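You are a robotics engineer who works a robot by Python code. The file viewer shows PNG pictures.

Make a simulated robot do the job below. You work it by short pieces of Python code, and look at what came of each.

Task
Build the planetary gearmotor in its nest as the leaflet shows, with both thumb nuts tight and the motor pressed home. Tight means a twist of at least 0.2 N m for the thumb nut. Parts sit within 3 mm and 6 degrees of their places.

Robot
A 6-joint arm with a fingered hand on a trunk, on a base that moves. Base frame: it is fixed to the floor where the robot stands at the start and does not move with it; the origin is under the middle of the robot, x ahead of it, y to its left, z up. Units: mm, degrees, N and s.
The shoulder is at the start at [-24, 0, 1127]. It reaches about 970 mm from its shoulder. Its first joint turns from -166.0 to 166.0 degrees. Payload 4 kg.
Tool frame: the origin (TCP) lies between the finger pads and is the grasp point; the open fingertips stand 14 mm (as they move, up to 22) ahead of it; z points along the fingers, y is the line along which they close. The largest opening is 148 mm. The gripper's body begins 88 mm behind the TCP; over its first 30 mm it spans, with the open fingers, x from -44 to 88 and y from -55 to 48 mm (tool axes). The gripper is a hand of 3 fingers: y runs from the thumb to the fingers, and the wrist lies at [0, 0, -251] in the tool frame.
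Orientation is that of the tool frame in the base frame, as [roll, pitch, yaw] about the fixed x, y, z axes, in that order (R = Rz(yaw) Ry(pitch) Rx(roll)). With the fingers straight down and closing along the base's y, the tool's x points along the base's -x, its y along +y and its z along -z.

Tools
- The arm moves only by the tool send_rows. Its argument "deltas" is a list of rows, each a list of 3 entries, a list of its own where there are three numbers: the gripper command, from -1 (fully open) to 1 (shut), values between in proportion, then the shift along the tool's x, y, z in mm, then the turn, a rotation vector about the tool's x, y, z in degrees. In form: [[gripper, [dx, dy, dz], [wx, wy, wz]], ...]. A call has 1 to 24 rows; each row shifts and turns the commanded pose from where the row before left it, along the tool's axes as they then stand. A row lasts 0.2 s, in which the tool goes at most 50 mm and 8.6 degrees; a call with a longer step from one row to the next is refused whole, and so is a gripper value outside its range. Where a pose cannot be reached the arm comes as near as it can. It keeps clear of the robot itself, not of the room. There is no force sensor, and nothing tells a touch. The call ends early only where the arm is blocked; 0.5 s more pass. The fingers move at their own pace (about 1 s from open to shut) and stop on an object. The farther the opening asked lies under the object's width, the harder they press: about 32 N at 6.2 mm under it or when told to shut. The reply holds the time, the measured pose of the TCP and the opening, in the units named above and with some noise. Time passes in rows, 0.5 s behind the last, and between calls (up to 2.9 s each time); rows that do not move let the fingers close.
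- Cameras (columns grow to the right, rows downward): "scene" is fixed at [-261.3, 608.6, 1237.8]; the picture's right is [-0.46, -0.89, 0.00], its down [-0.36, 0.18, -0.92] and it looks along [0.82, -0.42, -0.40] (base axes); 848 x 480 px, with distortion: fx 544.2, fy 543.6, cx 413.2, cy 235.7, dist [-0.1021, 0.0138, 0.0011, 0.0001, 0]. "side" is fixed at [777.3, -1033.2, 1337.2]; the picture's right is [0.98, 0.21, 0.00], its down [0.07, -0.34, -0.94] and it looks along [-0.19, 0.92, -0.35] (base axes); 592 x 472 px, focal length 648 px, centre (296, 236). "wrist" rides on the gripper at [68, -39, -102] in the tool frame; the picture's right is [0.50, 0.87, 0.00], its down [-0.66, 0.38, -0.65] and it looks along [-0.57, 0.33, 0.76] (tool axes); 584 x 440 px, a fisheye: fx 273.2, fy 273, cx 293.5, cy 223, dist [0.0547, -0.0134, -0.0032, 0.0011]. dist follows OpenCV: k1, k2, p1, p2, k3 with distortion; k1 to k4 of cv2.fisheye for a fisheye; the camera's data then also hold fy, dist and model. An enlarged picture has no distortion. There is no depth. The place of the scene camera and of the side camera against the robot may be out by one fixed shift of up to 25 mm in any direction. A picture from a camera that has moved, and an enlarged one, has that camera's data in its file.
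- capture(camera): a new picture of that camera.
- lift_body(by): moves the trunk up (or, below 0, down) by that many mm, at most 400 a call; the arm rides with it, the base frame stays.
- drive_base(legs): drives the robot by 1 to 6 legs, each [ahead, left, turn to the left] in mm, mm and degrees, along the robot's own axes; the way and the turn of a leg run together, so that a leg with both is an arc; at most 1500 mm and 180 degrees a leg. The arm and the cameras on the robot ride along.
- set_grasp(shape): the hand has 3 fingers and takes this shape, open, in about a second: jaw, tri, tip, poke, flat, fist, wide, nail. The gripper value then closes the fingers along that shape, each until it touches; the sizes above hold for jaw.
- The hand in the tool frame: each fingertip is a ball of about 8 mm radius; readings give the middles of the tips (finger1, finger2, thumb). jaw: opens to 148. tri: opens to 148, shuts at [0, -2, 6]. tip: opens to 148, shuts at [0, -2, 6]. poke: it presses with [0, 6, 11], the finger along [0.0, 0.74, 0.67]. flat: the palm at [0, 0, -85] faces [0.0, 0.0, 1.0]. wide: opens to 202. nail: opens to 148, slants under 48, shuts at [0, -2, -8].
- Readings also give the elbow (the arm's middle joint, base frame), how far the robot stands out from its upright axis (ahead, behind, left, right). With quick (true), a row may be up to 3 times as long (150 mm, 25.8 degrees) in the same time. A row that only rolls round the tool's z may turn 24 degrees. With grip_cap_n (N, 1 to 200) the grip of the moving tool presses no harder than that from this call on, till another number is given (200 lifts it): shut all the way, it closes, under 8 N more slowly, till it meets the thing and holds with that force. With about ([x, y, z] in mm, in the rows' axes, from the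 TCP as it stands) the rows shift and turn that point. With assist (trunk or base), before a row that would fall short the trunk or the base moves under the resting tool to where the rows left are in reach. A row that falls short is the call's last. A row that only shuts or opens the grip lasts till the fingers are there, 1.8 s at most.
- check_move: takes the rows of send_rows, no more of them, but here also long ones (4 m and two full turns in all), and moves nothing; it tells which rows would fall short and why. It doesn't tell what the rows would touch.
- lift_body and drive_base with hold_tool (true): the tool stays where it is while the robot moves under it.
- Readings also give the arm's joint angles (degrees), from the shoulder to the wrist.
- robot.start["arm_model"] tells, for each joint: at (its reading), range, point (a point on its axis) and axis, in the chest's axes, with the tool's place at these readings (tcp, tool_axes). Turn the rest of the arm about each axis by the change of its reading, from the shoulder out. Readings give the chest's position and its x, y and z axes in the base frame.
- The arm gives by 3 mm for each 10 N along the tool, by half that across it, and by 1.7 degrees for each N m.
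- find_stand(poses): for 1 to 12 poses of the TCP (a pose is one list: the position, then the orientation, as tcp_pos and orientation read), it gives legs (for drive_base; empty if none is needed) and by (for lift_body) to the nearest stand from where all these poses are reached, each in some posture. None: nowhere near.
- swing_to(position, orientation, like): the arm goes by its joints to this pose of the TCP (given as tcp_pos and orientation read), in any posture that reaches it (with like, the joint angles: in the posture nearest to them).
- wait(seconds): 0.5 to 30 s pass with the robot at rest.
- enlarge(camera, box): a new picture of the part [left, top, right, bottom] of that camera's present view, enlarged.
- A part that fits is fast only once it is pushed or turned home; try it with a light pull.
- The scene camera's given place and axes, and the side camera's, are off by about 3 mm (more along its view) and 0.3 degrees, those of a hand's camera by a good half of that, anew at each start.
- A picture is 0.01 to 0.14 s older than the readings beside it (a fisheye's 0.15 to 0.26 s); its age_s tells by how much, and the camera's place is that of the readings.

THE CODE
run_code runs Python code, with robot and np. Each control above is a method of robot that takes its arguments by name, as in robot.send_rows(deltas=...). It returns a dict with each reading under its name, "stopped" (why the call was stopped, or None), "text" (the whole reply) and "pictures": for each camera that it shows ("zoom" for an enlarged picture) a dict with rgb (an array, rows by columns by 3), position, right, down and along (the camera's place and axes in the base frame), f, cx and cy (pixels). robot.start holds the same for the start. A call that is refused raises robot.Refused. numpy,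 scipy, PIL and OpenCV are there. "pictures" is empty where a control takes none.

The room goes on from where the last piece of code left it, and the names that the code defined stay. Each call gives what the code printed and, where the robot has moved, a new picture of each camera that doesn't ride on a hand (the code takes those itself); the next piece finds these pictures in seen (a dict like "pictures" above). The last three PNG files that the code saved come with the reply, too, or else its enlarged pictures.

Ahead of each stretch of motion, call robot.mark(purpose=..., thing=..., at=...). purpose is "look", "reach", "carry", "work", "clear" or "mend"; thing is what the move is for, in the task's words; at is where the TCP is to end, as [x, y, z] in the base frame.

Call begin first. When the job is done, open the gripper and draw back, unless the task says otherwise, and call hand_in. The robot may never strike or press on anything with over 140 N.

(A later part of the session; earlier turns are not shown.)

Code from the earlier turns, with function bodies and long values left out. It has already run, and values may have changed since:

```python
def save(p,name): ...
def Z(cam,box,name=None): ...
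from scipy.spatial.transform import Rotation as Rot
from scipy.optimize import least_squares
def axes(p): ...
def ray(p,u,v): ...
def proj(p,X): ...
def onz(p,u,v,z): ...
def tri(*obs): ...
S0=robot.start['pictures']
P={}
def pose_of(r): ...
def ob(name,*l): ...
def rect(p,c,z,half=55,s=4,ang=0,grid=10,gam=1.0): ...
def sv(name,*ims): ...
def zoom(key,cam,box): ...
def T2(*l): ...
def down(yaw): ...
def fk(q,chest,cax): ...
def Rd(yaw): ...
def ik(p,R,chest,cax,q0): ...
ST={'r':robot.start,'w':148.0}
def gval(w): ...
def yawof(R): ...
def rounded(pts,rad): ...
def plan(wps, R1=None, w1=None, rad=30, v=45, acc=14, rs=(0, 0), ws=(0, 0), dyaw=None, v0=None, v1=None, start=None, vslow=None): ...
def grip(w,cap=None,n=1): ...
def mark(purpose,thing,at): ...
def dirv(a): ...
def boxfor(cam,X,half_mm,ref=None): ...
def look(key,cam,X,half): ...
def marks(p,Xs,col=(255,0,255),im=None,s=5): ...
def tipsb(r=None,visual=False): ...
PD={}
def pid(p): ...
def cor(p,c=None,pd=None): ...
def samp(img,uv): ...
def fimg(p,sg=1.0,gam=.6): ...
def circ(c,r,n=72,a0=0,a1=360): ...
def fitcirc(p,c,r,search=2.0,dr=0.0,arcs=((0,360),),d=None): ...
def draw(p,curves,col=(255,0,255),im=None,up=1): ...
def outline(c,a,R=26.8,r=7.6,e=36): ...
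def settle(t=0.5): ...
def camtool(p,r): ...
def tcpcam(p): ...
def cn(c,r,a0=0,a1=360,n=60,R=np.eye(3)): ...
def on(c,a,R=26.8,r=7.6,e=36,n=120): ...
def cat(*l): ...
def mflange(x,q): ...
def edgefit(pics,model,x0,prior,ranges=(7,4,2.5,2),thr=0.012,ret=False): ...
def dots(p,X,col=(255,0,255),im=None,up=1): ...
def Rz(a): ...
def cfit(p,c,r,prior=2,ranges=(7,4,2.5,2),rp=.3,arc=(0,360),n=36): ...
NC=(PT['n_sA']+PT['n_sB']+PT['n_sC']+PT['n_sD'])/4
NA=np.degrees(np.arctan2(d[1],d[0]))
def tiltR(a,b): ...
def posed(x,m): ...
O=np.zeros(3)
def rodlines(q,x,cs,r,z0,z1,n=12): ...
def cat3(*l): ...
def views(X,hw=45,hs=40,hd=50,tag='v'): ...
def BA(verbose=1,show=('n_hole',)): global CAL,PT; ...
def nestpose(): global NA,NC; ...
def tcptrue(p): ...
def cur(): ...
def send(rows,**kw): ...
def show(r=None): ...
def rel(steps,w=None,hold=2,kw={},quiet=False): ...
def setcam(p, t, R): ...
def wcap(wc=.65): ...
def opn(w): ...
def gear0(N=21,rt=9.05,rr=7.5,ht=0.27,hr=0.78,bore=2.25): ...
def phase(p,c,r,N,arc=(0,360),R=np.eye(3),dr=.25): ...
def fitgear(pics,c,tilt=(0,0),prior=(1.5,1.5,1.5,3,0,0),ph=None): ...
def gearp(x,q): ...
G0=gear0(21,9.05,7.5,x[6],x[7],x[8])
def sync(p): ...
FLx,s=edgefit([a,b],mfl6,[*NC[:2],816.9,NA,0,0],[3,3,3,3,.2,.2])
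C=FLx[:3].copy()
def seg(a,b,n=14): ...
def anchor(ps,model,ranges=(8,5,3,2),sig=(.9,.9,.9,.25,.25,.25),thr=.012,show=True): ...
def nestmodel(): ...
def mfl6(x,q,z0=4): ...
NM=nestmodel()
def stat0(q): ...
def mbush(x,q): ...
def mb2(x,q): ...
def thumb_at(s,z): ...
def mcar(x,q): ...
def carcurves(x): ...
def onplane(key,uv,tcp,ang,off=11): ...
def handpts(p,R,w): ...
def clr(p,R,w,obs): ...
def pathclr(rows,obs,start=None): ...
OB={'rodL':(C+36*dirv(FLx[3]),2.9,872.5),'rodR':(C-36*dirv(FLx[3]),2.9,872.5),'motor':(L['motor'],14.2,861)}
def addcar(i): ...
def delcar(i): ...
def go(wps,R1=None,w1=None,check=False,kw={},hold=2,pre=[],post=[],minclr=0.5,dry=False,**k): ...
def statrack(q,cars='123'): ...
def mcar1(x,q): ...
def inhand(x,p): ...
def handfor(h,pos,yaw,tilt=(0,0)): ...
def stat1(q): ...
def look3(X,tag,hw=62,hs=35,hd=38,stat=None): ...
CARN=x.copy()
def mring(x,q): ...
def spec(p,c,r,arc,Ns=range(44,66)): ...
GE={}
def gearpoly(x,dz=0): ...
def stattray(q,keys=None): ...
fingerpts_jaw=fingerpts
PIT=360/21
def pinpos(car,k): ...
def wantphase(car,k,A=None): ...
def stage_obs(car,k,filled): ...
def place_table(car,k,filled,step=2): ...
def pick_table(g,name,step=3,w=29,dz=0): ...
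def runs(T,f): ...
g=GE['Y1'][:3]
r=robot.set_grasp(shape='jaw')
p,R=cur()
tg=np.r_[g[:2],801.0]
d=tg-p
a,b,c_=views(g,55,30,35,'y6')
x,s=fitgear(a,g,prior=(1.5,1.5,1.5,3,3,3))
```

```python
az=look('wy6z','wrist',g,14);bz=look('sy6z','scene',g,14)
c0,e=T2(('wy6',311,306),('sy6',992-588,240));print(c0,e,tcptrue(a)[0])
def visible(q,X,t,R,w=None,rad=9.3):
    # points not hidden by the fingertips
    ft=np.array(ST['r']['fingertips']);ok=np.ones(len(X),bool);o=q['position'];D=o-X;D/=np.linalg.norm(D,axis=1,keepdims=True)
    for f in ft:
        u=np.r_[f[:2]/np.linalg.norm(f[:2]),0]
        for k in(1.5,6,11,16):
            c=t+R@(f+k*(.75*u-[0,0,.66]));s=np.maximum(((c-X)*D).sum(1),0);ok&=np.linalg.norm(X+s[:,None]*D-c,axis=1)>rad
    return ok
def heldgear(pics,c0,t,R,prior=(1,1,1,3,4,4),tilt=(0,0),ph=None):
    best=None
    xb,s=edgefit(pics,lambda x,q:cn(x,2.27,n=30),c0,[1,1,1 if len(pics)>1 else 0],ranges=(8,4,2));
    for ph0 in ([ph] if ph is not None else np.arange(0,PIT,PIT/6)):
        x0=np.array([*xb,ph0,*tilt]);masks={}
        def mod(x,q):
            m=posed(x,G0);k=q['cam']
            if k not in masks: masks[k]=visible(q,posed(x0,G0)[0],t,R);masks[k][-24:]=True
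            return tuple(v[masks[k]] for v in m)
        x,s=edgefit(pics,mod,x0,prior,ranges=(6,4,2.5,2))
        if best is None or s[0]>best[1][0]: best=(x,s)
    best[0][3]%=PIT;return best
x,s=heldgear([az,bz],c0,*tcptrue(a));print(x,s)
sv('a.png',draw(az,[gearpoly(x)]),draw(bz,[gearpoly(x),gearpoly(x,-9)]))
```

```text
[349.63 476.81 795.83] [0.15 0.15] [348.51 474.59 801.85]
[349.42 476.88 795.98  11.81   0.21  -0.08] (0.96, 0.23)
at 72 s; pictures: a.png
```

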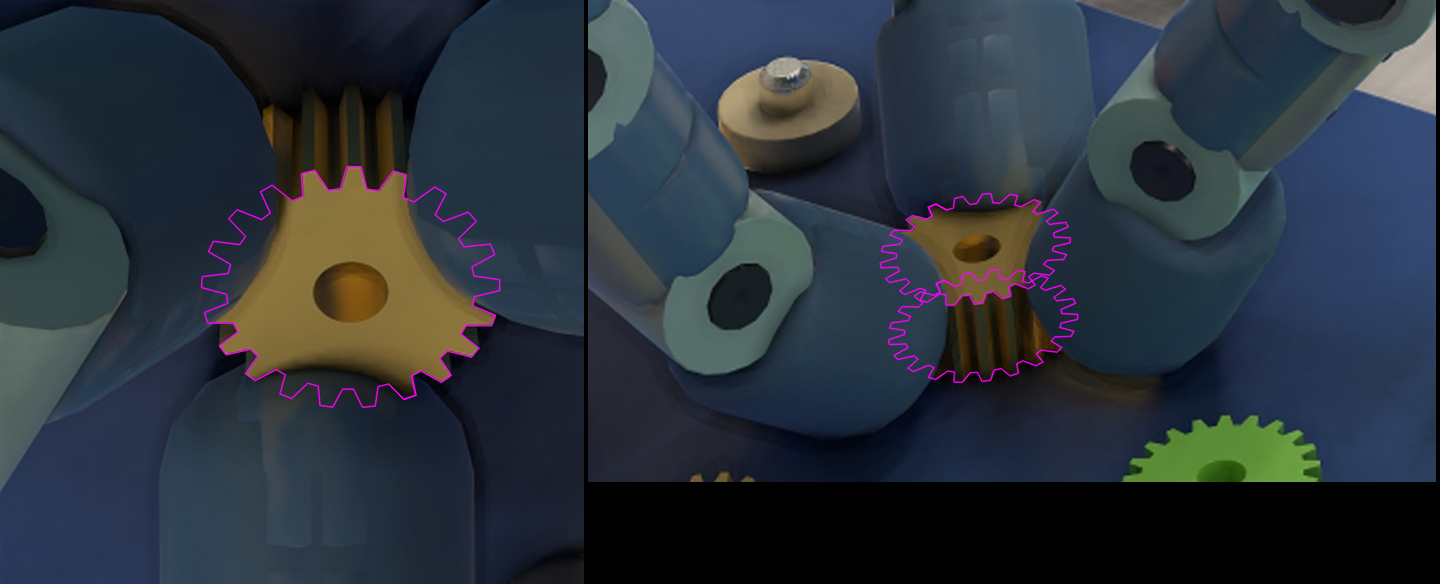

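```python
def mcar2(x,q):
    ps=[13.2*dirv(120*k) for k in range(3) if k not in ST.get('filled',[])]
    l=[cn(O,18.16,n=60)]
    if ps: l+=[rodlines(q,x,ps,2.0,2,7.8,6)]+[cn(p+[0,0,9.3],1.3,n=8) for p in ps]
    return posed(x,cat3(*l))
ST['filled']=[]
b=look('sN','scene',[*C[:2],828],30);c_=look('dN','side',[*C[:2],828],34)
CARN,s=edgefit([b,c_],mcar2,[*CARN[:4],0,0],[1,1,1,3,0,0],ranges=(5,3,2));print('carrier',CARN,s)
h=inhand(x,a);sync(a);p,R=cur();ST['held']=12;del GE['Y1']
def yaw_for(ph,want,psi_now,psi_goal):
    d=(want-ph-(psi_goal-psi_now)+PIT/2)%PIT-PIT/2;return psi_goal-psi_now+d
k=0;rot=yaw_for(x[3],wantphase(CARN,k),yawof(R),124);pp=pinpos(CARN,k);print(rot,pp)
t1,R1=handfor(h,pp+[0,0,9.3+9+2.2],x[3]+rot)
mark('carry','brass planet gear 1',t1-[0,0,11])
go([np.r_[p[:2],890],np.r_[t1[:2],897],t1],R1,rad=25,rs=(20,50),vslow=((8,8),(20,12)),check=True,minclr=-1)
def seeheld(tag,h,ph,stat=None,X=None):
    t,R=cur();X=t+R@h[0]
    wcap();a=look('w'+tag,'wrist',[*C[:2],X[2]-12],62);anchor(a,stat or stat1);t,R=tcptrue(a);X=t+R@h[0]
    az=look('wz'+tag,'wrist',X-[0,0,4],15);bz=look('sz'+tag,'scene',X-[0,0,6],20);dz=look('dz'+tag,'side',X-[0,0,6],24)
    Rg=R@h[1];n=Rg[:,2];x,s=heldgear([az,bz],X,t,R,tilt=(-np.degrees(n[1]),np.degrees(n[0])),ph=ph)
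    print('gear',x,s,'expected',X);return x,a,az,bz,dz
x,a,az,bz,dz=seeheld('g1',h,x[3]+rot)
bot=x[:3]-9*tiltR(x[4],x[5])[:,2];print('bottom-pin top',bot-pp-[0,0,9.3],'phase want',wantphase(CARN,k))
def pincurves(pp): return [circ(pp+[0,0,9.3],1.3),circ(pp,2)]
sv('a.png',draw(az,[gearpoly(x)]+pincurves(pp)),draw(bz,[gearpoly(x),gearpoly(x,-9)]+pincurves(pp)))
```

```text
carrier [380.68 306.56 820.81  33.75   0.     0.  ] (0.66, 0.48)
-15.43507138162783 [391.66 313.89 820.81]
clearance {'rodL': 8.6, 'rodR': 10.9, 'G1': 9.3, 'Y3': 11.2, 'pY1': 3.9, 'pY1b': 2.7, 'nutA': 8.0, 'pBush': 11.9, 'pBushb': 11.7}
13 rows; t 75.0 cmd [390.18 311.94 847.19] 121.7 read-cmd [-0.08  1.66  0.51] [-0.19  0.47  0.13] w 0.1 tips [[8.3, 4.1, 6.0], [-5.7, 5.0, 8.2], [0.6, -5.7, 6.7]] q7 30.5
anchor: n 331 in 0.75 true-cmd [-0.66  0.05 -0.24] [-0.28  0.69  0.14]
gear [392.03 314.4  840.36  13.52   4.17  -9.86] (0.38, 0.24) expected [390.92 313.91 841.05]
bottom-pin top [1.91 1.16 1.41] phase want 13.52061192027222
at 76 s; pictures: scene, side, a.png
```

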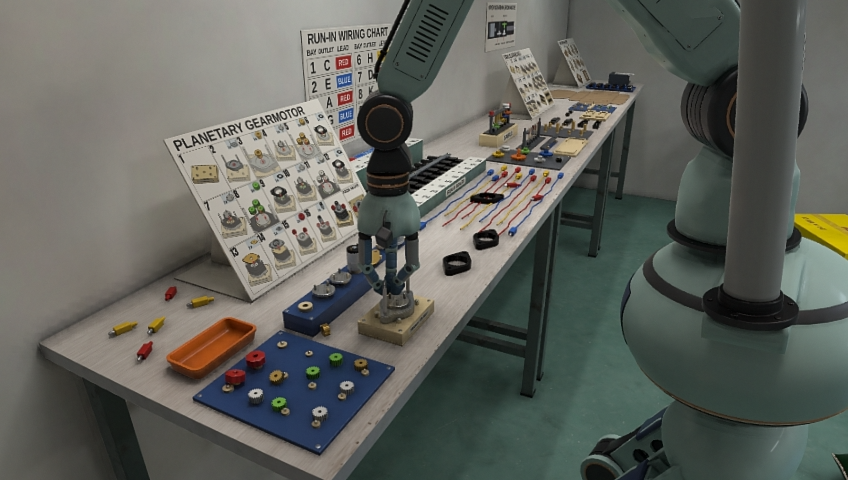

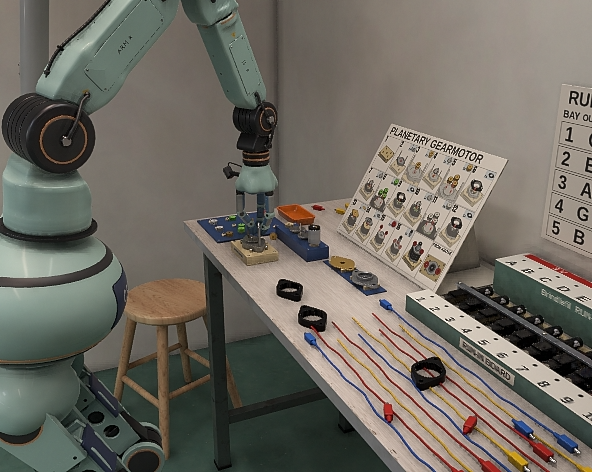

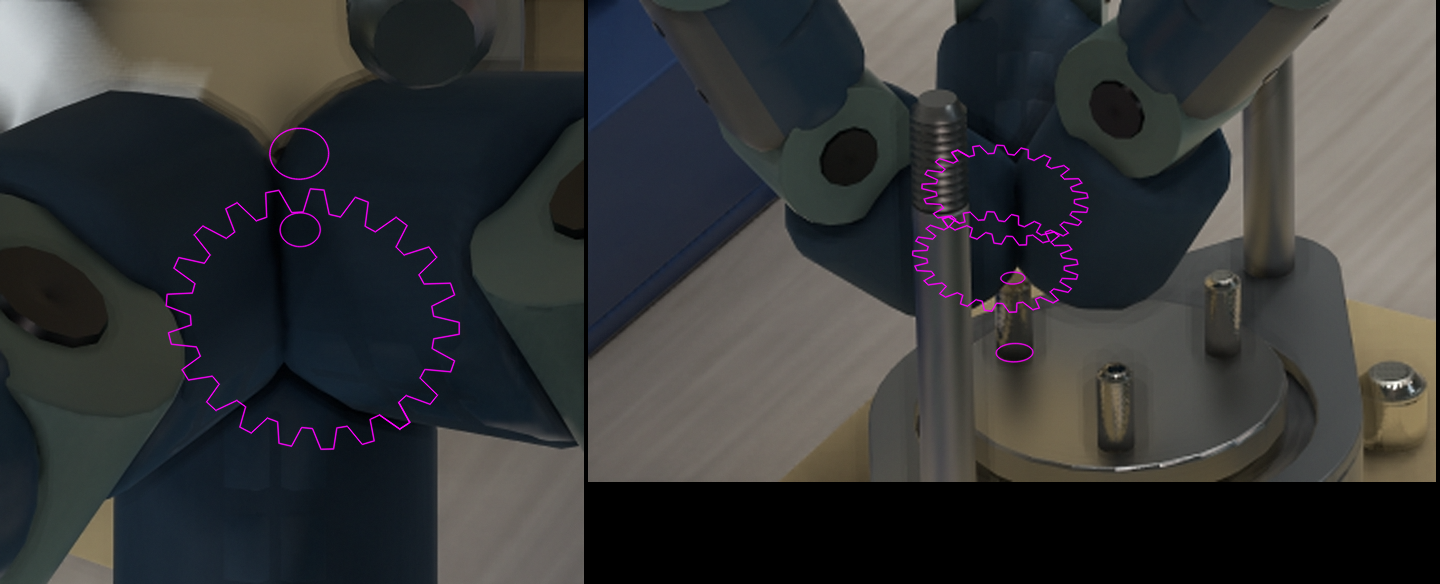

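```python
ST['held']=0
X=onz(cor(S0['scene']),325,330,788);print(X)
b=look('s_d1','scene',X,28);c_=look('d_d1','side',X,32);a=look('w_d1','wrist',X,25)
sv('a.png',b['rgb'],c_['rgb']);sv('b.png',a['rgb'],ST['wv']['rgb'])
```

```text
[401.68 417.01 788.  ]
at 76 s; pictures: a.png, b.png
```

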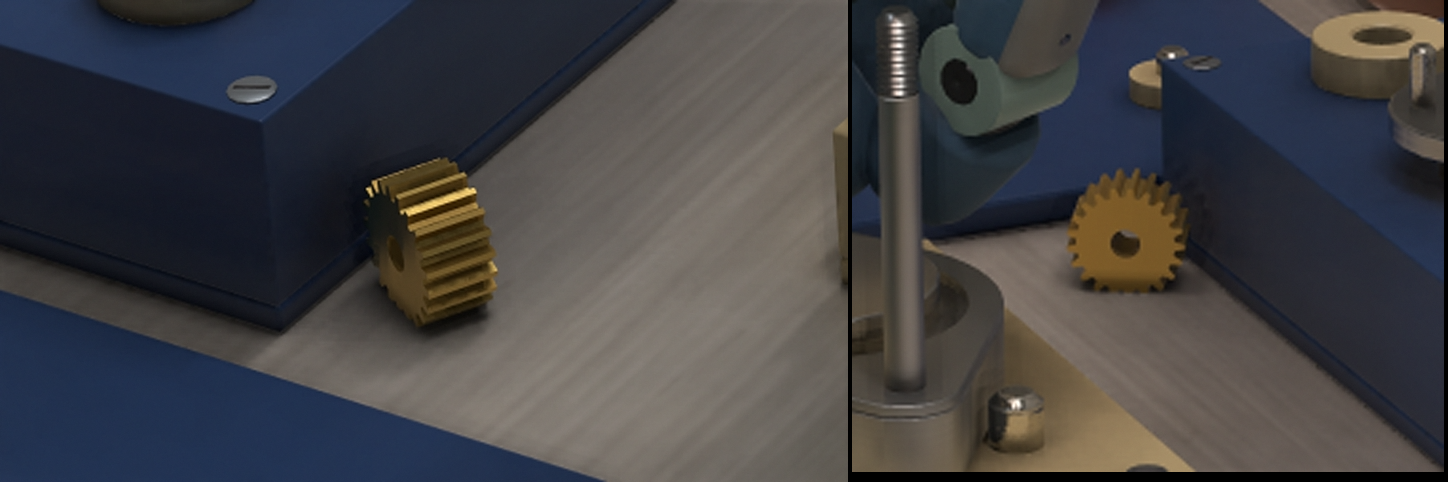

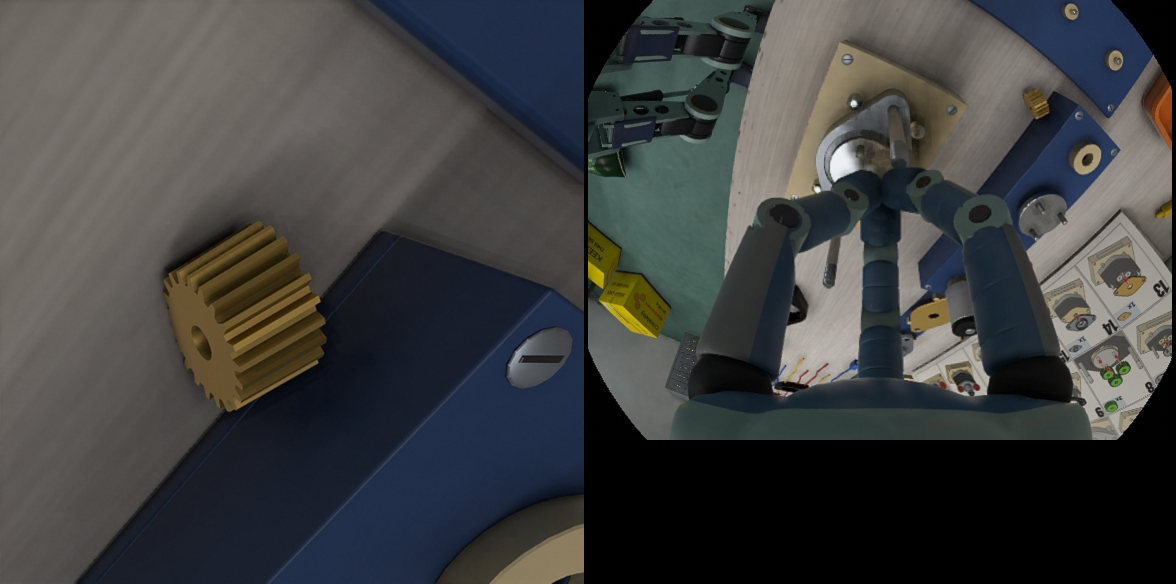

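```python
a,b,c_=P['w_d1'],P['s_d1'],P['d_d1']
f1,e=T2(('w_d1',201,342),('d_d1',1125-852,243));print(f1,e)
f2=onz(cor(b),396,254,f1[2]);print(f2);n=f1-f2;print(np.linalg.norm(n),np.degrees(np.arctan2(n[1],n[0])))
GD=(f1+f2)/2;GDa=np.degrees(np.arctan2(n[1],n[0]))%360
def uv(X): return np.array([np.array(X)[:2]@dirv(NA)[:2],np.array(X)[:2]@dirv(NA-90)[:2]])
def xy(u,v,z=0): return u*dirv(NA)+v*dirv(NA-90)+[0,0,z]
cr=onz(cor(b),264,120,811);print('rack corner',uv(cr),'gear',uv(GD),'nest',uv(NC),'tray edge',uv(onz(cor(b),300,392,787.1)),uv(PT['trB']),uv(PT['rk1']),uv(PT['rk2']))
ru,rv=uv(cr);tu=uv(onz(cor(b),300,392,787.1))[0];nu,nv=uv(NC)
BOX={'rack':(uv(PT['rk1'])[0]-6,ru,rv,rv+58,811),'nest':(nu-54.7,nu+54.7,nv-37.7,nv+37.7,803),'tray':(tu,tu+185,uv(PT['trB'])[1]-195,uv(PT['trB'])[1]+6,787.1)}
clr0=clr
def clr(p,R,w,obs,boxes=None):
    out=clr0(p,R,w,obs)
    if boxes:
        X,rad=handpts(p,R,w);U=X@dirv(NA);V=X@dirv(NA-90)
        for n in boxes:
            u0,u1,v0,v1,zt=BOX[n];d=np.sqrt(np.maximum(np.maximum(u0-U,U-u1),0)**2+np.maximum(np.maximum(v0-V,V-v1),0)**2+np.maximum(X[:,2]-zt,0)**2);out[n]=(d-rad).min()
    return out
for k in 'ABCD': OB['np'+k]=(PT['n_p'+k],3.8,811)
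OB['flange']=(C,27,817)
def near(c,th=6): return {k:round(float(v),1) for k,v in c.items() if v<th}
for psi in (96,100,104,108):
  for w in (44,54):
    R=Rd(psi);off=R@np.array([-(w/2+8)*.866,(w/2+8)*.5,5.7])
    print(psi,w,[near(clr(X-off,R,w,OB,BOX)) for X in (GD-2.5*dirv(NA-90)+[0,0,7.5+8],GD+16*dirv(GDa)+[0,0,7.5+9],xy(90,560,798),xy(104,538,798))])
```

```text
[400.5  411.5  789.38] [0.1 0.1]
[398.3  421.67 789.38]
10.414779743606118 -77.77141151355336
rack corner [116.02 580.05] gear [101.12 568.19] nest [ 22.4  488.75] tray edge [131.7  565.51] [136.49 626.29] [-62.19 585.45] [-61.89 631.61]
96 44 [{'rack': 4.5}, {}, {'tray': 2.0}, {'G1': -5.8, 'pY1': 5.8, 'pY1b': 4.4, 'tray': 2.0}]
96 54 [{'pBush': 2.4, 'pBushb': 5.1, 'rack': 4.5}, {}, {'tray': 2.0}, {'G1': -9.3, 'pY1': 5.0, 'pY1b': 3.8, 'tray': 2.0}]
100 44 [{'rack': 4.2}, {}, {'tray': 2.0}, {'G1': -4.2, 'pY1': 2.6, 'pY1b': 1.8, 'tray': 2.0}]
100 54 [{'pBush': 2.7, 'pBushb': 5.2, 'rack': 4.3}, {}, {'tray': 2.0}, {'G1': -9.3, 'pY1': 1.1, 'pY1b': 0.6, 'tray': 2.0}]
104 44 [{'rack': 3.9}, {}, {'tray': 2.0}, {'G1': -1.7, 'pY1': -0.1, 'pY1b': -0.2, 'tray': 2.0}]
104 54 [{'pBush': 4.0, 'pBushb': 5.8, 'rack': 4.1}, {}, {'tray': 2.0}, {'G1': -6.0, 'pY1': -2.7, 'pY1b': -1.5, 'tray': 2.0}]
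108 44 [{'rack': 3.5}, {}, {'tray': 2.0}, {'G1': 1.4, 'pY1': -1.9, 'pY1b': -1.2, 'tray': 2.0}]
108 54 [{'rack': 3.8}, {}, {'tray': 2.0}, {'Y2': 5.3, 'G1': -1.9, 'pY1': -5.4, 'pY1b': -1.9, 'tray': 2.0}]
at 76 s; pictures: none, as the robot has not moved
```

```python
f1=onz(cor(c_),1125-852,243,788.8);f2=onz(cor(b),396,254,788.8);f1w=onz(cor(a),201,342,788.8);print(f1,f1w,f2)
f1=(f1+f1w)/2;GD=(f1+f2)/2;n=f1-f2;GDa=np.degrees(np.arctan2(n[1],n[0]))%360;print(GD,GDa,np.linalg.norm(n))
def pathclr(rows,obs,start=None):
    p,R=start or cur();res={};w=ST['w']
    for g,d,wv in rows:
        w1=(1-g)*74
        for t in(.25,.5,.75,1):
            c=clr(p+R@np.array(d)*t,R@Rot.from_rotvec(np.radians(wv)*t).as_matrix(),max(w+(w1-w)*t,ST.get('held',0)),obs,['rack','nest'])
            for k,v in c.items(): res[k]=min(res.get(k,1e9),v)
        p=p+R@np.array(d);R=R@Rot.from_rotvec(np.radians(wv)).as_matrix();w=w1
    return {k:round(float(v),1) for k,v in res.items() if v<6}
sync(P['wg1']);p,R=cur();R1=Rd(100);off=R1@np.array([-30*.866,15,5.7])
t0=GD-1.0*dirv(NA-90)+[0,0,7.6+7.6]-off
mark('mend','brass planet gear 1',t0)
go([p+[0,0,52],np.r_[t0[:2],899],t0+[0,0,9]],R1,44,rad=22,rs=(45,20),ws=(50,40),vslow=((0,50),(15,10)))
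a,b,c_=views(GD+[0,0,10],60,28,32,'d2');anchor(a,stattray if 0 else (lambda q:cat3(stattray(q),NM)),ranges=(6,3,2,1.5))
t,R=tcptrue(a);tp=t+R@np.array(ST['r']['fingertips'][1]);print('tip rel gear',tp-GD)
sv('a.png',marks(b,[tp]),marks(c_,[tp]))
```

```text
[400.08 412.83 788.8 ] [400.89 411.78 788.8 ] [399.16 421.43 788.8 ]
[399.82 416.87 788.8 ] 278.2694317736245 9.223301771602607
clearance {'rack': 3.3}
12 rows; t 78.4 cmd [379.73 439.26 818.7 ] 100.0 read-cmd [ 0.87 -1.16  1.3 ] [ 0.02 -0.71 -0.  ] w 43.1 tips [[25.8, 15.7, 6.1], [-25.8, 14.7, 6.5], [-0.3, -30.1, 6.0]] q7 60.1
anchor: n 66 in 0.91 true-cmd [ 2.58 -2.57 -3.  ] [-1.97  1.05  0.03]
tip rel gear [ 1.35 -3.23 20.84]
at 78 s; pictures: scene, side, a.png
```

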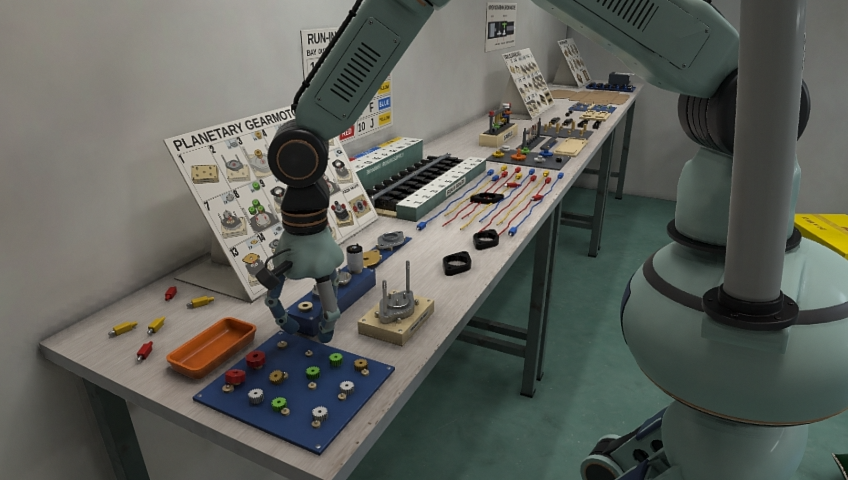

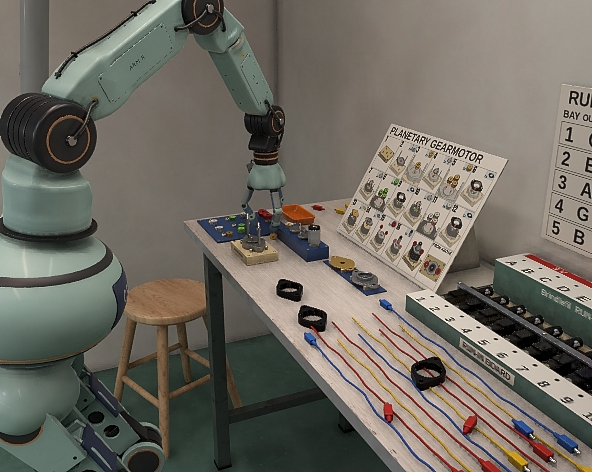

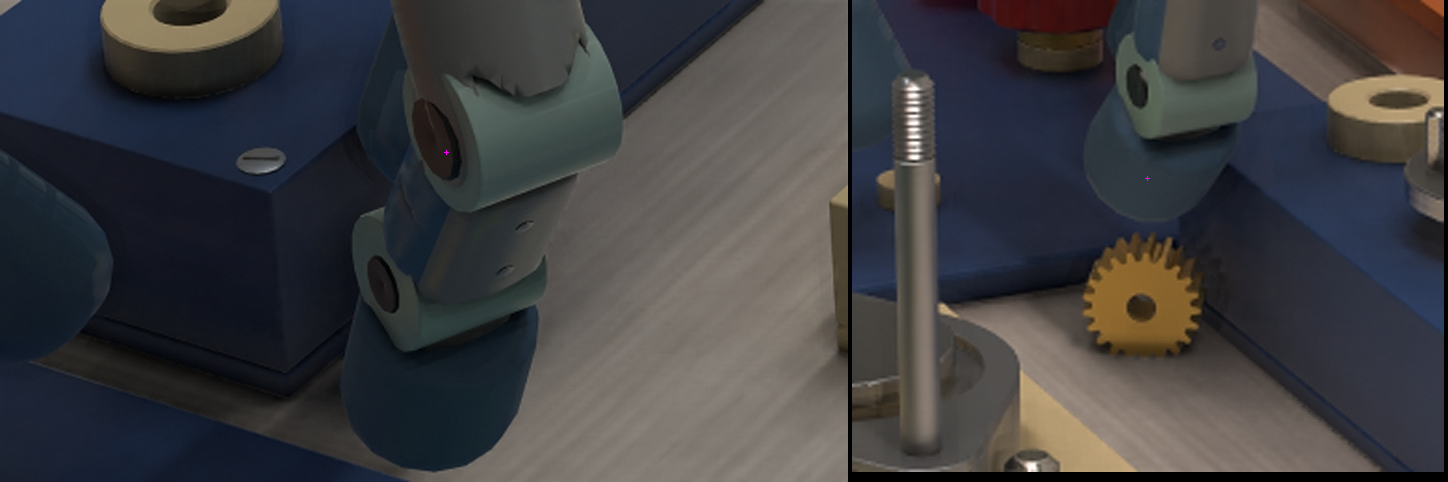

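```python
def rob(r,c): return np.sign(r)*c*np.sqrt(np.log1p((r/c)**2))
def anchor(ps,model,ranges=(8,5,3,2),sig=(.7,.7,.7,.18,.18,.18),thr=.012,show=True,mm=None):
    ps=ps if isinstance(ps,list) else [ps];key=pid(ps[0]);e0=PD.get(key,np.zeros(6)).copy();e=e0.copy();sig=np.array(sig);ims=[fimg(p,.9) for p in ps]
    for rg in ranges:
        data=[]
        for p,im in zip(ps,ims):
            q=cor(p,None,{key:e});X,N,T=cat3(model(q));vis=(X-q['position'])@q['along']>10;X,T=X[vis],T[vis]
            uv=proj(q,X);H,W=im.shape[:2];vis=(uv[:,0]>2)&(uv[:,0]<W-3)&(uv[:,1]>2)&(uv[:,1]<H-3);X,T,uv=X[vis],T[vis],uv[vis]
            if len(X)<3: data.append(([],0,0,0));continue
            tt=proj(q,X+.1*T)-uv;nn=np.c_[tt[:,1],-tt[:,0]];nn/=np.linalg.norm(nn,axis=1,keepdims=True)+1e-9
            o=np.arange(-rg,rg+.01,.25);G=uv[:,None]+o[None,:,None]*nn[:,None]
            g=np.linalg.norm(samp(im,G+.75*nn[:,None])-samp(im,G-.75*nn[:,None]),axis=2)
            i=(g*(1-.35*(o/rg)**2)).argmax(1);gm=g[np.arange(len(i)),i]
            ok=(gm>thr)&(i>0)&(i<len(o)-1)
            data.append((X[ok],(uv+o[i][:,None]*nn)[ok],nn[ok],np.minimum(1,gm/(3*thr))[ok]))
        def res(y): return np.concatenate([((proj(cor(p,None,{key:y}),X)-E)*nn).sum(1)*wt for p,(X,E,nn,wt) in zip(ps,data) if len(X)])
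        e=least_squares(lambda y:np.r_[(y-e0)/sig,rob(res(y),max(.8,rg/3))/2.0],e,max_nfev=15).x
    PD[key]=e;r=res(e);t,R=tcptrue(ps[0])
    if show: print('anchor: n',len(r),'in',round(np.mean(abs(r)<.8),2),'true-cmd',t-cur()[0],np.degrees(Rot.from_matrix(R@cur()[1].T).as_rotvec()))
    return t,R
def boxedges(n):
    u0,u1,v0,v1,z=BOX[n];cs=[xy(u0,v0,z),xy(u1,v0,z),xy(u1,v1,z),xy(u0,v1,z)];return cat3(*[seg(cs[i],cs[(i+1)%4],24) for i in range(4)])
def pegmodel(): return cat3(*[cn([*x[:2],790.93],4.97,n=24) for x in PEG2.values()])
PEG2={'pY1':np.array([351.41,457.27])}
def statall(q): return cat3(stattray(q),NM,pegmodel(),cn(PT['rk1']-[0,0,.1],2.9,n=24))
del PD[pid(a)];wcap()
zs=[a,look('tmp','wrist',GE['G2'][:3],45),look('tmp2','wrist',GE['Y3'][:3],40)]
t,R=anchor(zs,statall,ranges=(5,3,2,1.5));tp=t+R@np.array(ST['r']['fingertips'][1]);print('tip rel gear',tp-GD)
sv('a.png',*[dots(p,statall(0)[0]) for p in zs[:2]])
```

```text
anchor: n 464 in 0.69 true-cmd [ 0.46 -0.64  0.42] [-0.03 -0.12  0.03]
tip rel gear [-0.65 -1.1  23.88]
at 78 s; pictures: a.png
```

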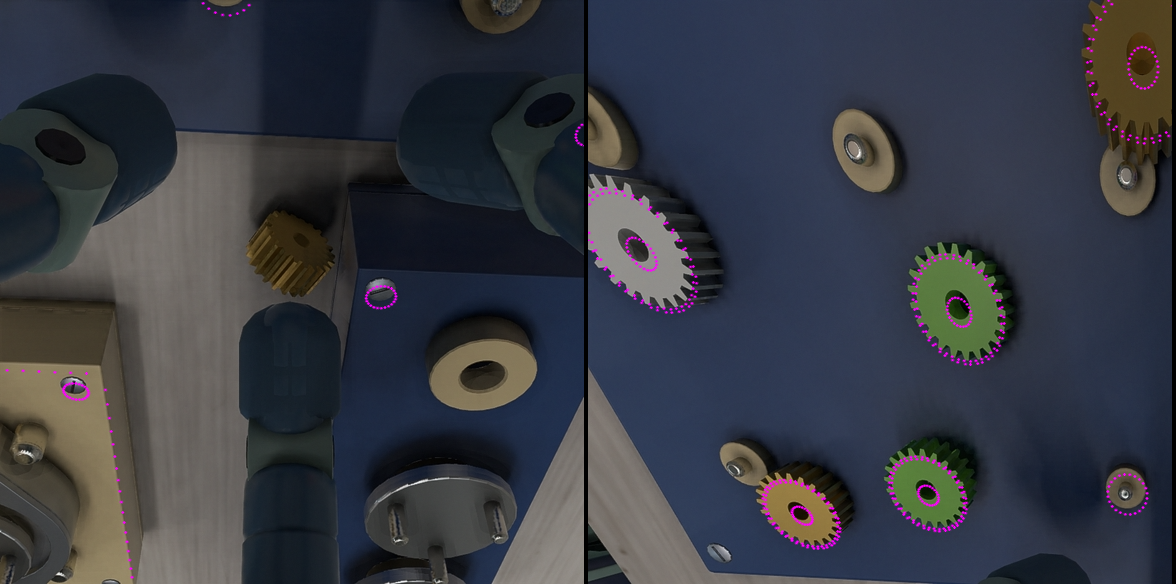

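```python
def statcoarse(q,skip=()):
    l=[cn(PT[k]-[0,0,.1],2.9,n=24) for k in('rk3','trB','rk1','rk2')]+[NM,pegmodel()]
    l+=[posed(x,cn(O,2.27,n=24)) for k,x in GE.items() if k not in skip];return cat3(*l)
def anchor2(zs,skip=()):
    anchor(zs,lambda q:statcoarse(q,skip),ranges=(12,9,6,4),show=False)
    return anchor(zs,lambda q:cat3(statcoarse(q,skip),*[posed(x,G0) for k,x in GE.items() if k not in skip]),ranges=(2.5,2,1.5))
t,R=anchor2(zs);tp=t+R@np.array(ST['r']['fingertips'][1]);print('tip rel gear',tp-GD)
sv('b.png',*[dots(p,statall(0)[0]) for p in zs[:2]])
```

```text
anchor: n 1017 in 0.89 true-cmd [ 1.21 -1.61  0.95] [-0.02 -0.62 -0.02]
tip rel gear [ 0.14 -2.08 24.56]
at 78 s; pictures: b.png
```

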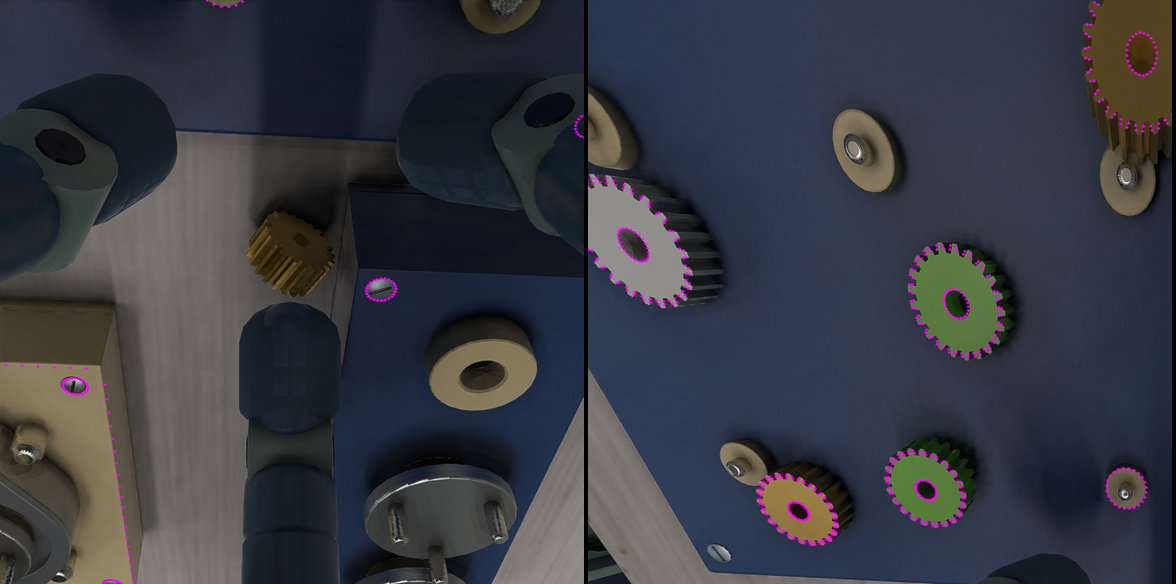

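```python
def wcap():
    p=robot.capture(camera='wrist')['pictures']['wrist'];p['cam']='wrist';ST['wv']=p
    if pid(p) not in PD:
        setcam(p,*cur());e=PD[pid(p)].copy();setcam(p,*pose_of(ST['r']));PD[pid(p)]=.27*e+.38*PD[pid(p)]
    return p
sync(a);d=np.array([-.9,1.0,15.2])-(tp-GD);e=dirv(GDa)
rel([(d[0],d[1],d[2]*.5),(0,0,d[2]*.33),(0,0,d[2]*.17),(2.5*e[0],2.5*e[1],.4),(3.5*e[0],3.5*e[1],.5),(4*e[0],4*e[1],.2),(4*e[0],4*e[1],0),(1.5*e[0],1.5*e[1],2)],hold=2)
a,b,c_=views(GD+12*e,45,28,32,'d3')
sv('a.png',a['rgb'],c_['rgb'])
```

```text
t 80.5 cmd [382.13 425.39 813.39] 100.0 read-cmd [ 0.27  1.21 -0.59] [ 0.14 -0.07  0.02] w 42.5 tips [[25.8, 15.7, 6.1], [-25.8, 14.7, 6.5], [-0.3, -30.1, 6.0]] q7 59.8
at 81 s; pictures: scene, side, a.png
```

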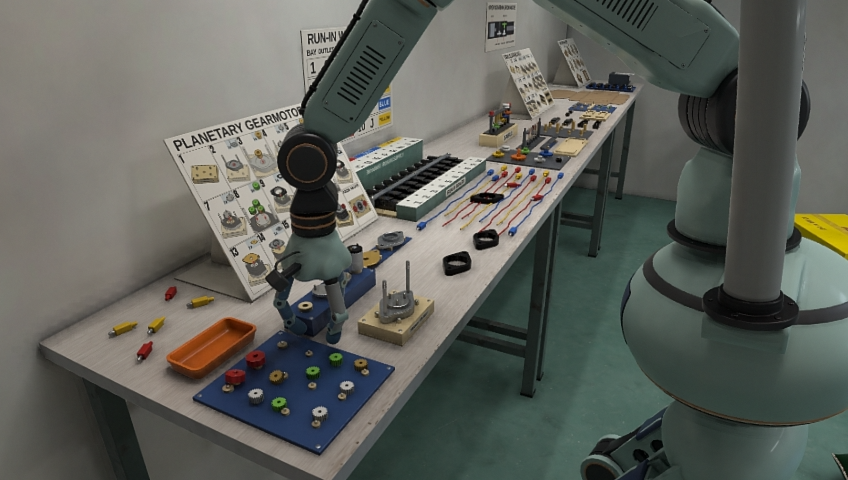

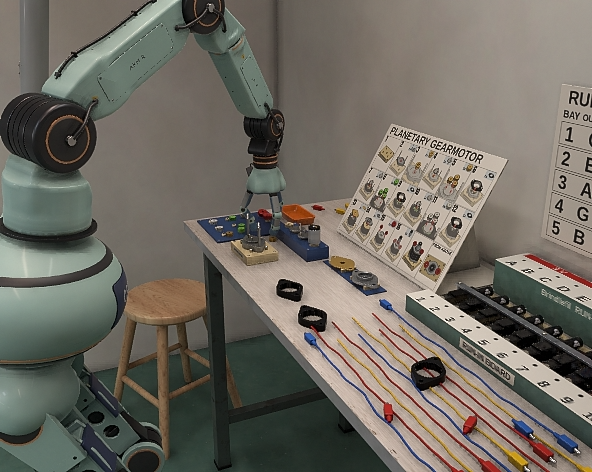

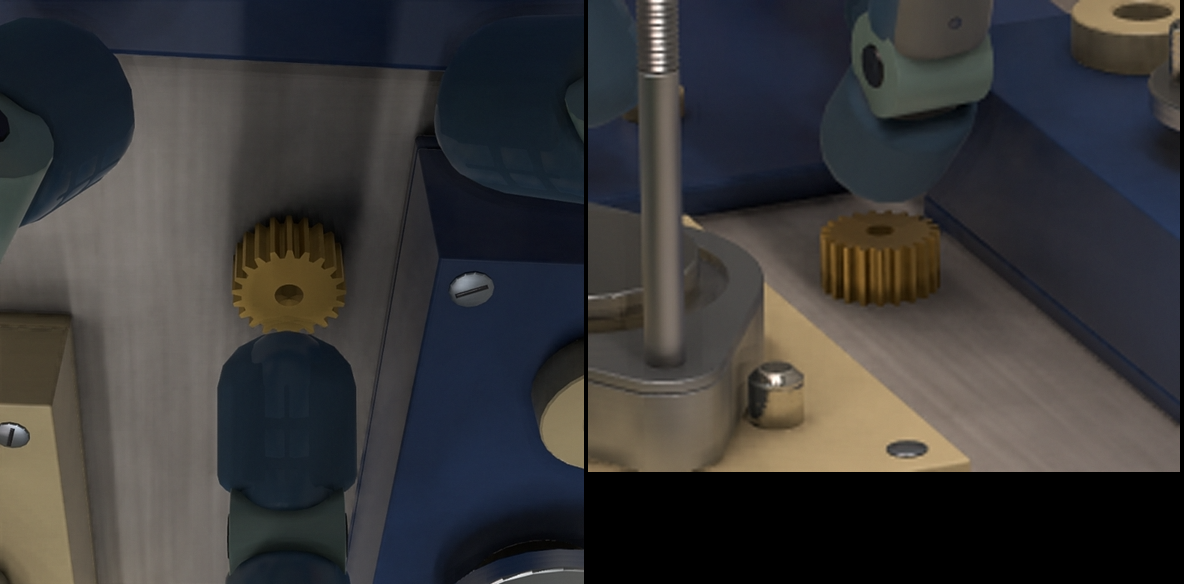

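```python
def trayzooms(tag):
    out=[]
    for i,(X,hh) in enumerate([(cur()[0]-[0,0,15],60),(GE['G2'][:3] if 'G2' in GE else xy(200,520,796),45),(xy(240,540,796),45)]):
        try: out.append(look('w%s_%d'%(tag,i),'wrist',X,hh))
        except Exception as e: pass
    return out
zs=trayzooms('d3');t,R=anchor2(zs)
a=look('tmp','wrist',onz(cor(P['wd3']),289,295,790.1),14);c0,e=T2(('wd3',289,295),('dd3',880-588,230));print(c0,e)
x,s=fitgear(a,onz(cor(P['wd3']),289,295,790.1),prior=(1.5,1.5,0,3,0,0));print(x,s,uv(x));GY=x
res=[]
for u in range(88,112,3):
  for v in range(530,560,3):
    best=max((min(clr(xy(u,v,781.1+8+6),Rd(psi),29,OB,BOX).values()),psi) for psi in range(70,190,6))
    res.append((round(np.hypot(u-uv(x)[0],v-uv(x)[1]),1),u,v,round(best[0],1),best[1]))
print(sorted([r for r in res if r[3]>1.5])[:10])
```

```text
anchor: n 1086 in 0.89 true-cmd [ 0.26  0.73 -0.07] [ 0.13 -0.09  0.01]
[401.09 405.25 789.81] [0.09 0.09]
[400.81 405.39 790.1    9.02   0.     0.  ] (0.93, 0.15) [ 91.25 562.73]
[(np.float64(14.6), 100, 551, np.float64(2.7), 118), (np.float64(14.7), 91, 548, np.float64(2.5), 124), (np.float64(15.0), 94, 548, np.float64(2.5), 124), (np.float64(15.8), 97, 548, np.float64(2.7), 118), (np.float64(16.6), 103, 551, np.float64(1.6), 112), (np.float64(17.1), 100, 548, np.float64(3.2), 118), (np.float64(17.7), 91, 545, np.float64(4.5), 124), (np.float64(17.9), 94, 545, np.float64(5.3), 124), (np.float64(18.6), 97, 545, np.float64(4.8), 118), (np.float64(18.8), 103, 548, np.float64(2.4), 112)]
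at 81 s; pictures: 345_zoom.png, 346_zoom.png, 347_zoom.png
```

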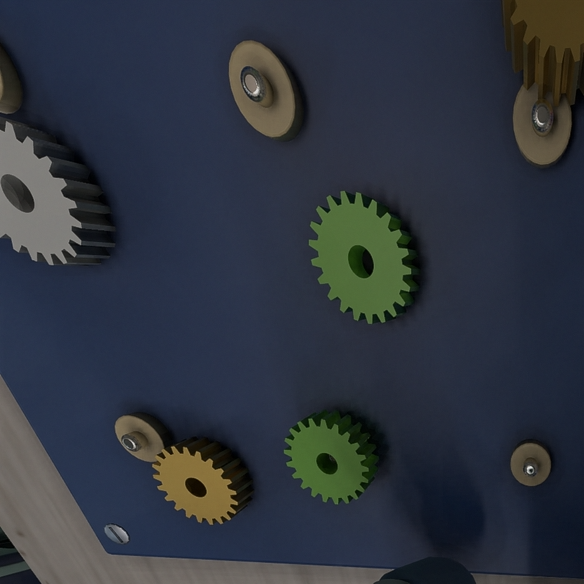

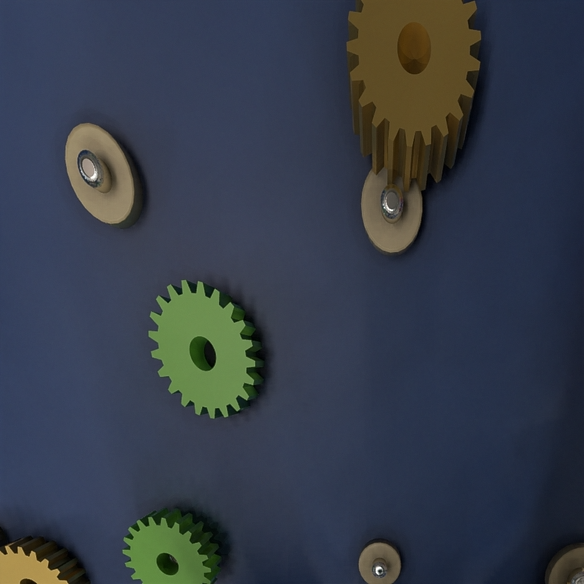

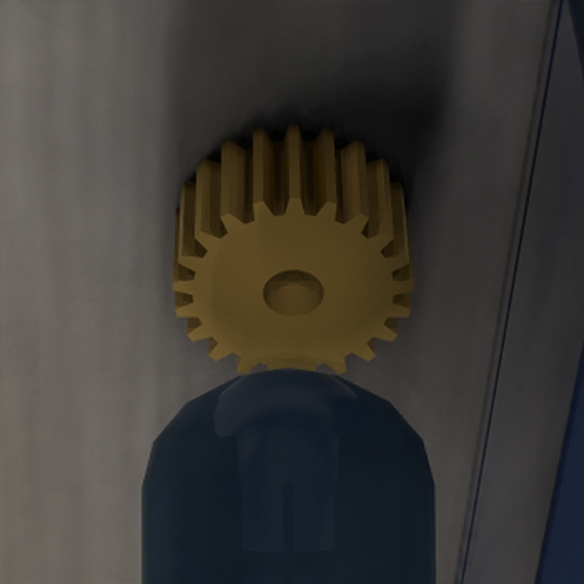

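```python
sync(zs[0]);p,R=cur();tp=p+R@np.array(ST['r']['fingertips'][1])
goal=xy(93,545);d1=np.r_[GY[:2]+1.0*dirv(130)[:2],797.6]-tp;d2=np.r_[(goal-GY[:3])[:2],0]
print(near(clr(p+d1,R,43,OB,BOX)),near(clr(p+d1+d2,R,43,OB,BOX)))
if min(clr(p+d1+d2,R,43,OB,BOX).values())>.5:
    mark('mend','brass planet gear 1',p+d1+d2)
    rel([(d1[0],d1[1],d1[2]*.45),(0,0,d1[2]*.38),(0,0,d1[2]*.17),(0,0,0)]+[tuple(d2*f) for f in(.1,.2,.25,.25,.14,.06)],hold=2)
    wcap();zs=trayzooms('d4');t,R=anchor2(zs);tp=t+R@np.array(ST['r']['fingertips'][1]);print('tip',tp)
    c_=look('tmp','side',goal+[0,0,792],22);a=look('tmp2','wrist',goal+[0,0,790],20);sv('a.png',marks(a,[tp]),marks(c_,[tp]))
```

```text
{'tray': 1.8} {'G1': 5.8, 'tray': 1.8}
t 83.4 cmd [365.78 419.97 803.91] 100.0 read-cmd [-0.08  1.43 -0.81] [-0.08  0.    0.01] w 42.7 tips [[25.8, 15.7, 6.1], [-25.8, 14.7, 6.5], [-0.3, -30.1, 6.0]] q7 62.1
anchor: n 1095 in 0.93 true-cmd [-0.25  0.57  0.01] [-0.19 -0.06  0.02]
tip [384.58 397.68 797.71]
at 83 s; pictures: scene, side, a.png
```

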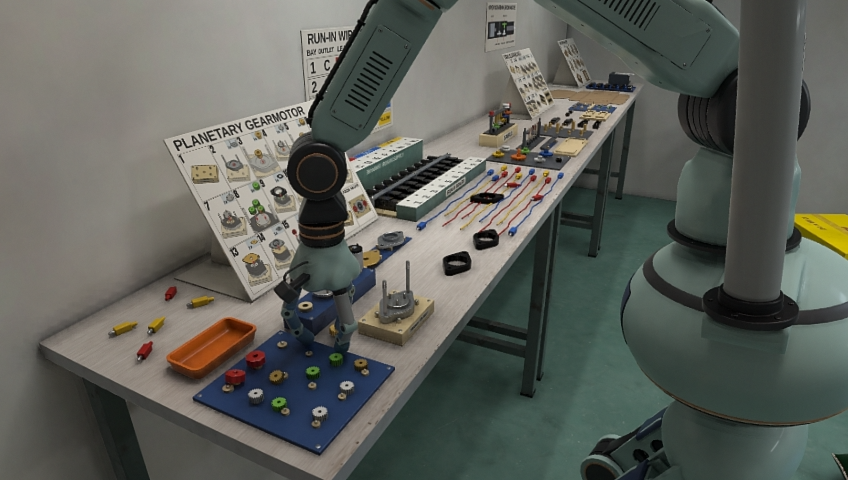

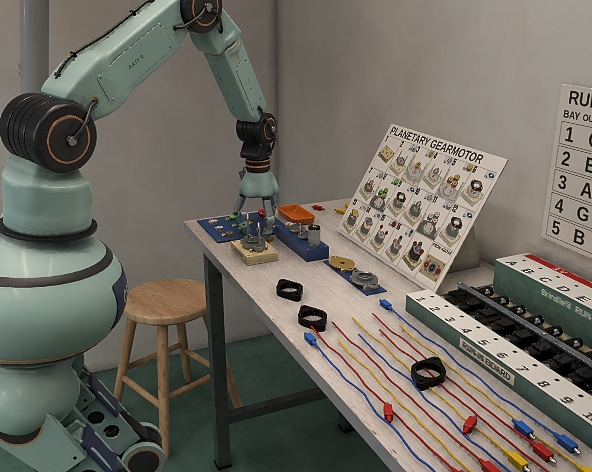

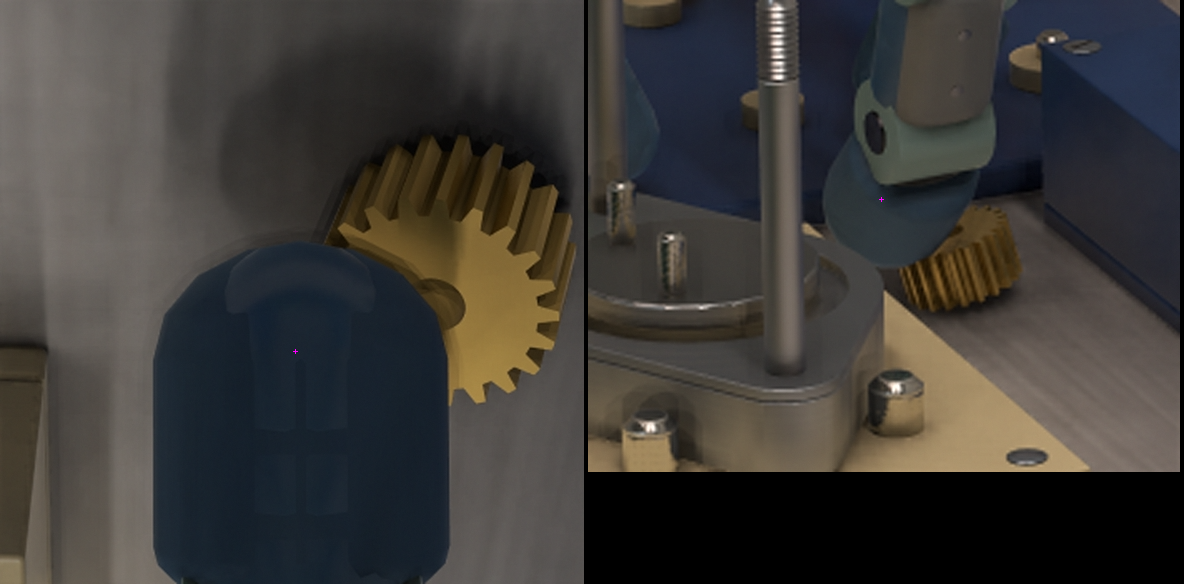

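```python
sync(zs[0]);e=dirv(NA-90)
rel([(1*e[0],1*e[1],2.5),(4*e[0],4*e[1],3.5),(7*e[0],7*e[1],0),(5*e[0],5*e[1],0)],hold=2)
wcap();zs=trayzooms('d5');t,R=anchor2(zs);tp=t+R@np.array(ST['r']['fingertips'][1]);print('tip',tp,uv(tp))
a=look('tmp2','wrist',xy(92,556,790),20);sv('a.png',marks(a,[tp,xy(92,556,790)]))
```

```text
t 84.7 cmd [379.27 430.56 809.92] 100.0 read-cmd [-1.07  0.64  0.58] [ 0.09  0.16 -0.01] w 43.6 tips [[25.8, 15.7, 6.1], [-25.8, 14.7, 6.5], [-0.3, -30.1, 6.0]] q7 60.3
anchor: n 1142 in 0.91 true-cmd [-0.82 -0.65 -0.07] [ 0.04  0.17 -0.01]
tip [397.47 407.05 803.56] [ 94.55 561.  ]
at 85 s; pictures: scene, side, a.png
```

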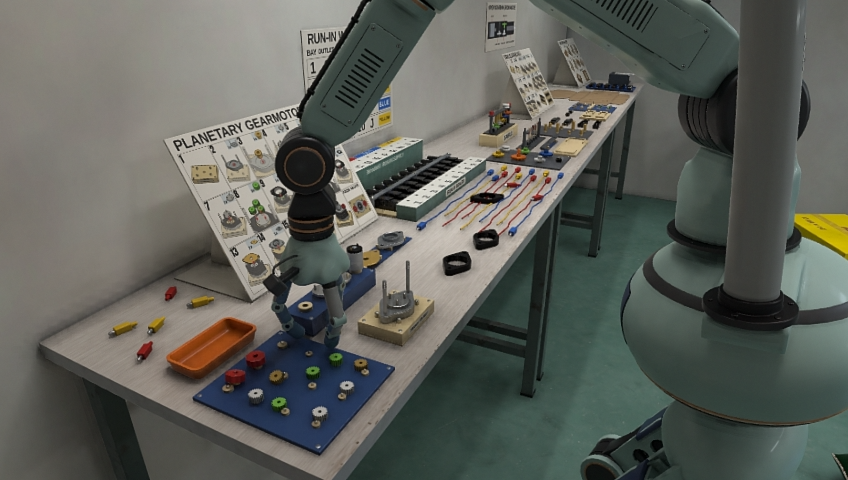

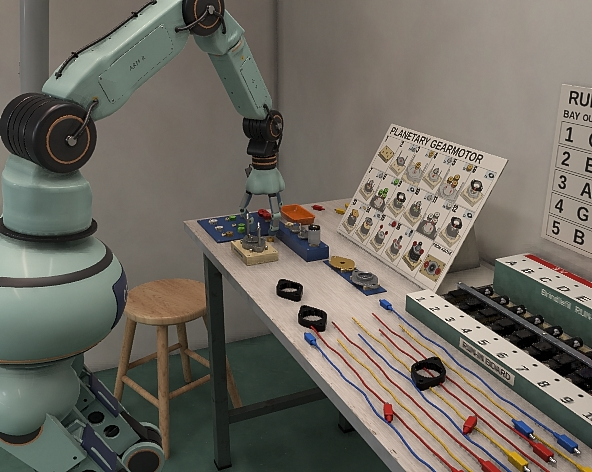

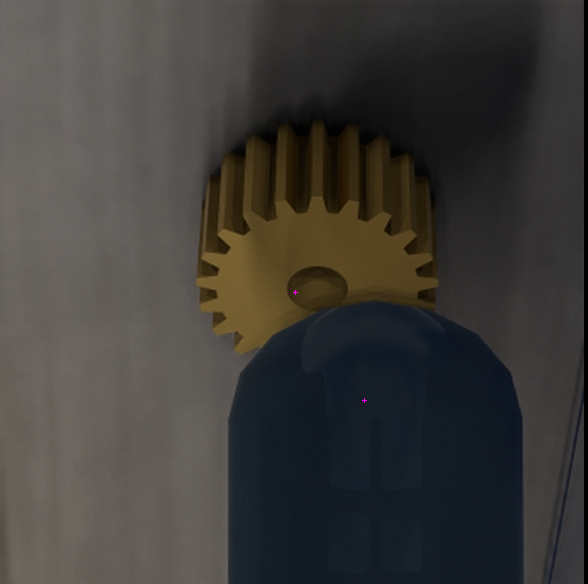

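```python
x,s=fitgear(a,onz(cor(a),318,288,790.1),prior=(1.5,1.5,0,3,0,0));gu,gv=uv(x);print(x,s,gu,gv)
sync(zs[0]);p,R=cur();tp=p+R@np.array(ST['r']['fingertips'][1])
pts_=[tp,xy(gu+1.2,gv+8.5,802),xy(gu+1.2,gv+10.5,798.8),xy(gu+1.2,gv+10,796.6),xy(gu+1.3,gv+7,796.3),xy(gu+1.4,gv+3,796.3),xy(gu+1.5,gv-.5,796.3),xy(gu+1.6,gv-3,796.3),xy(gu+1.6,gv-2,799),xy(gu-4,gv-4,805)]
print([near(clr(p+X-tp,R,43,OB,BOX),3) for X in pts_])
rel([tuple(b-a) for a,b in zip(pts_[:-1],pts_[1:])],hold=2)
wcap();zs=trayzooms('d6');t,R=anchor2(zs);tp=t+R@np.array(ST['r']['fingertips'][1]);print('tip',tp,uv(tp))
a=look('tmp2','wrist',xy(92,546,790),20);sv('a.png',marks(a,[tp,xy(92,546,790)]))
```

```text
[395.93 403.45 790.1    9.03   0.     0.  ] (0.78, 0.13) 92.55517826901612 557.6376364286363
[{}, {}, {'rack': 1.0}, {'rack': 1.2, 'tray': 0.9}, {'tray': 0.6}, {'tray': 0.6}, {'tray': 0.6}, {'tray': 0.6}, {}, {}]
t 87.0 cmd [376.03 420.72 811.29] 100.0 read-cmd [-0.23  1.08 -0.09] [ 0.16 -0.09  0.01] w 43.6 tips [[25.8, 15.7, 6.1], [-25.8, 14.7, 6.5], [-0.3, -30.1, 6.0]] q7 60.4
anchor: n 1079 in 0.91 true-cmd [ 0.58  1.2  -0.23] [ 0.15 -0.09  0.01]
tip [395.65 399.08 804.74] [ 89.19 554.84]
at 87 s; pictures: scene, side, a.png
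```

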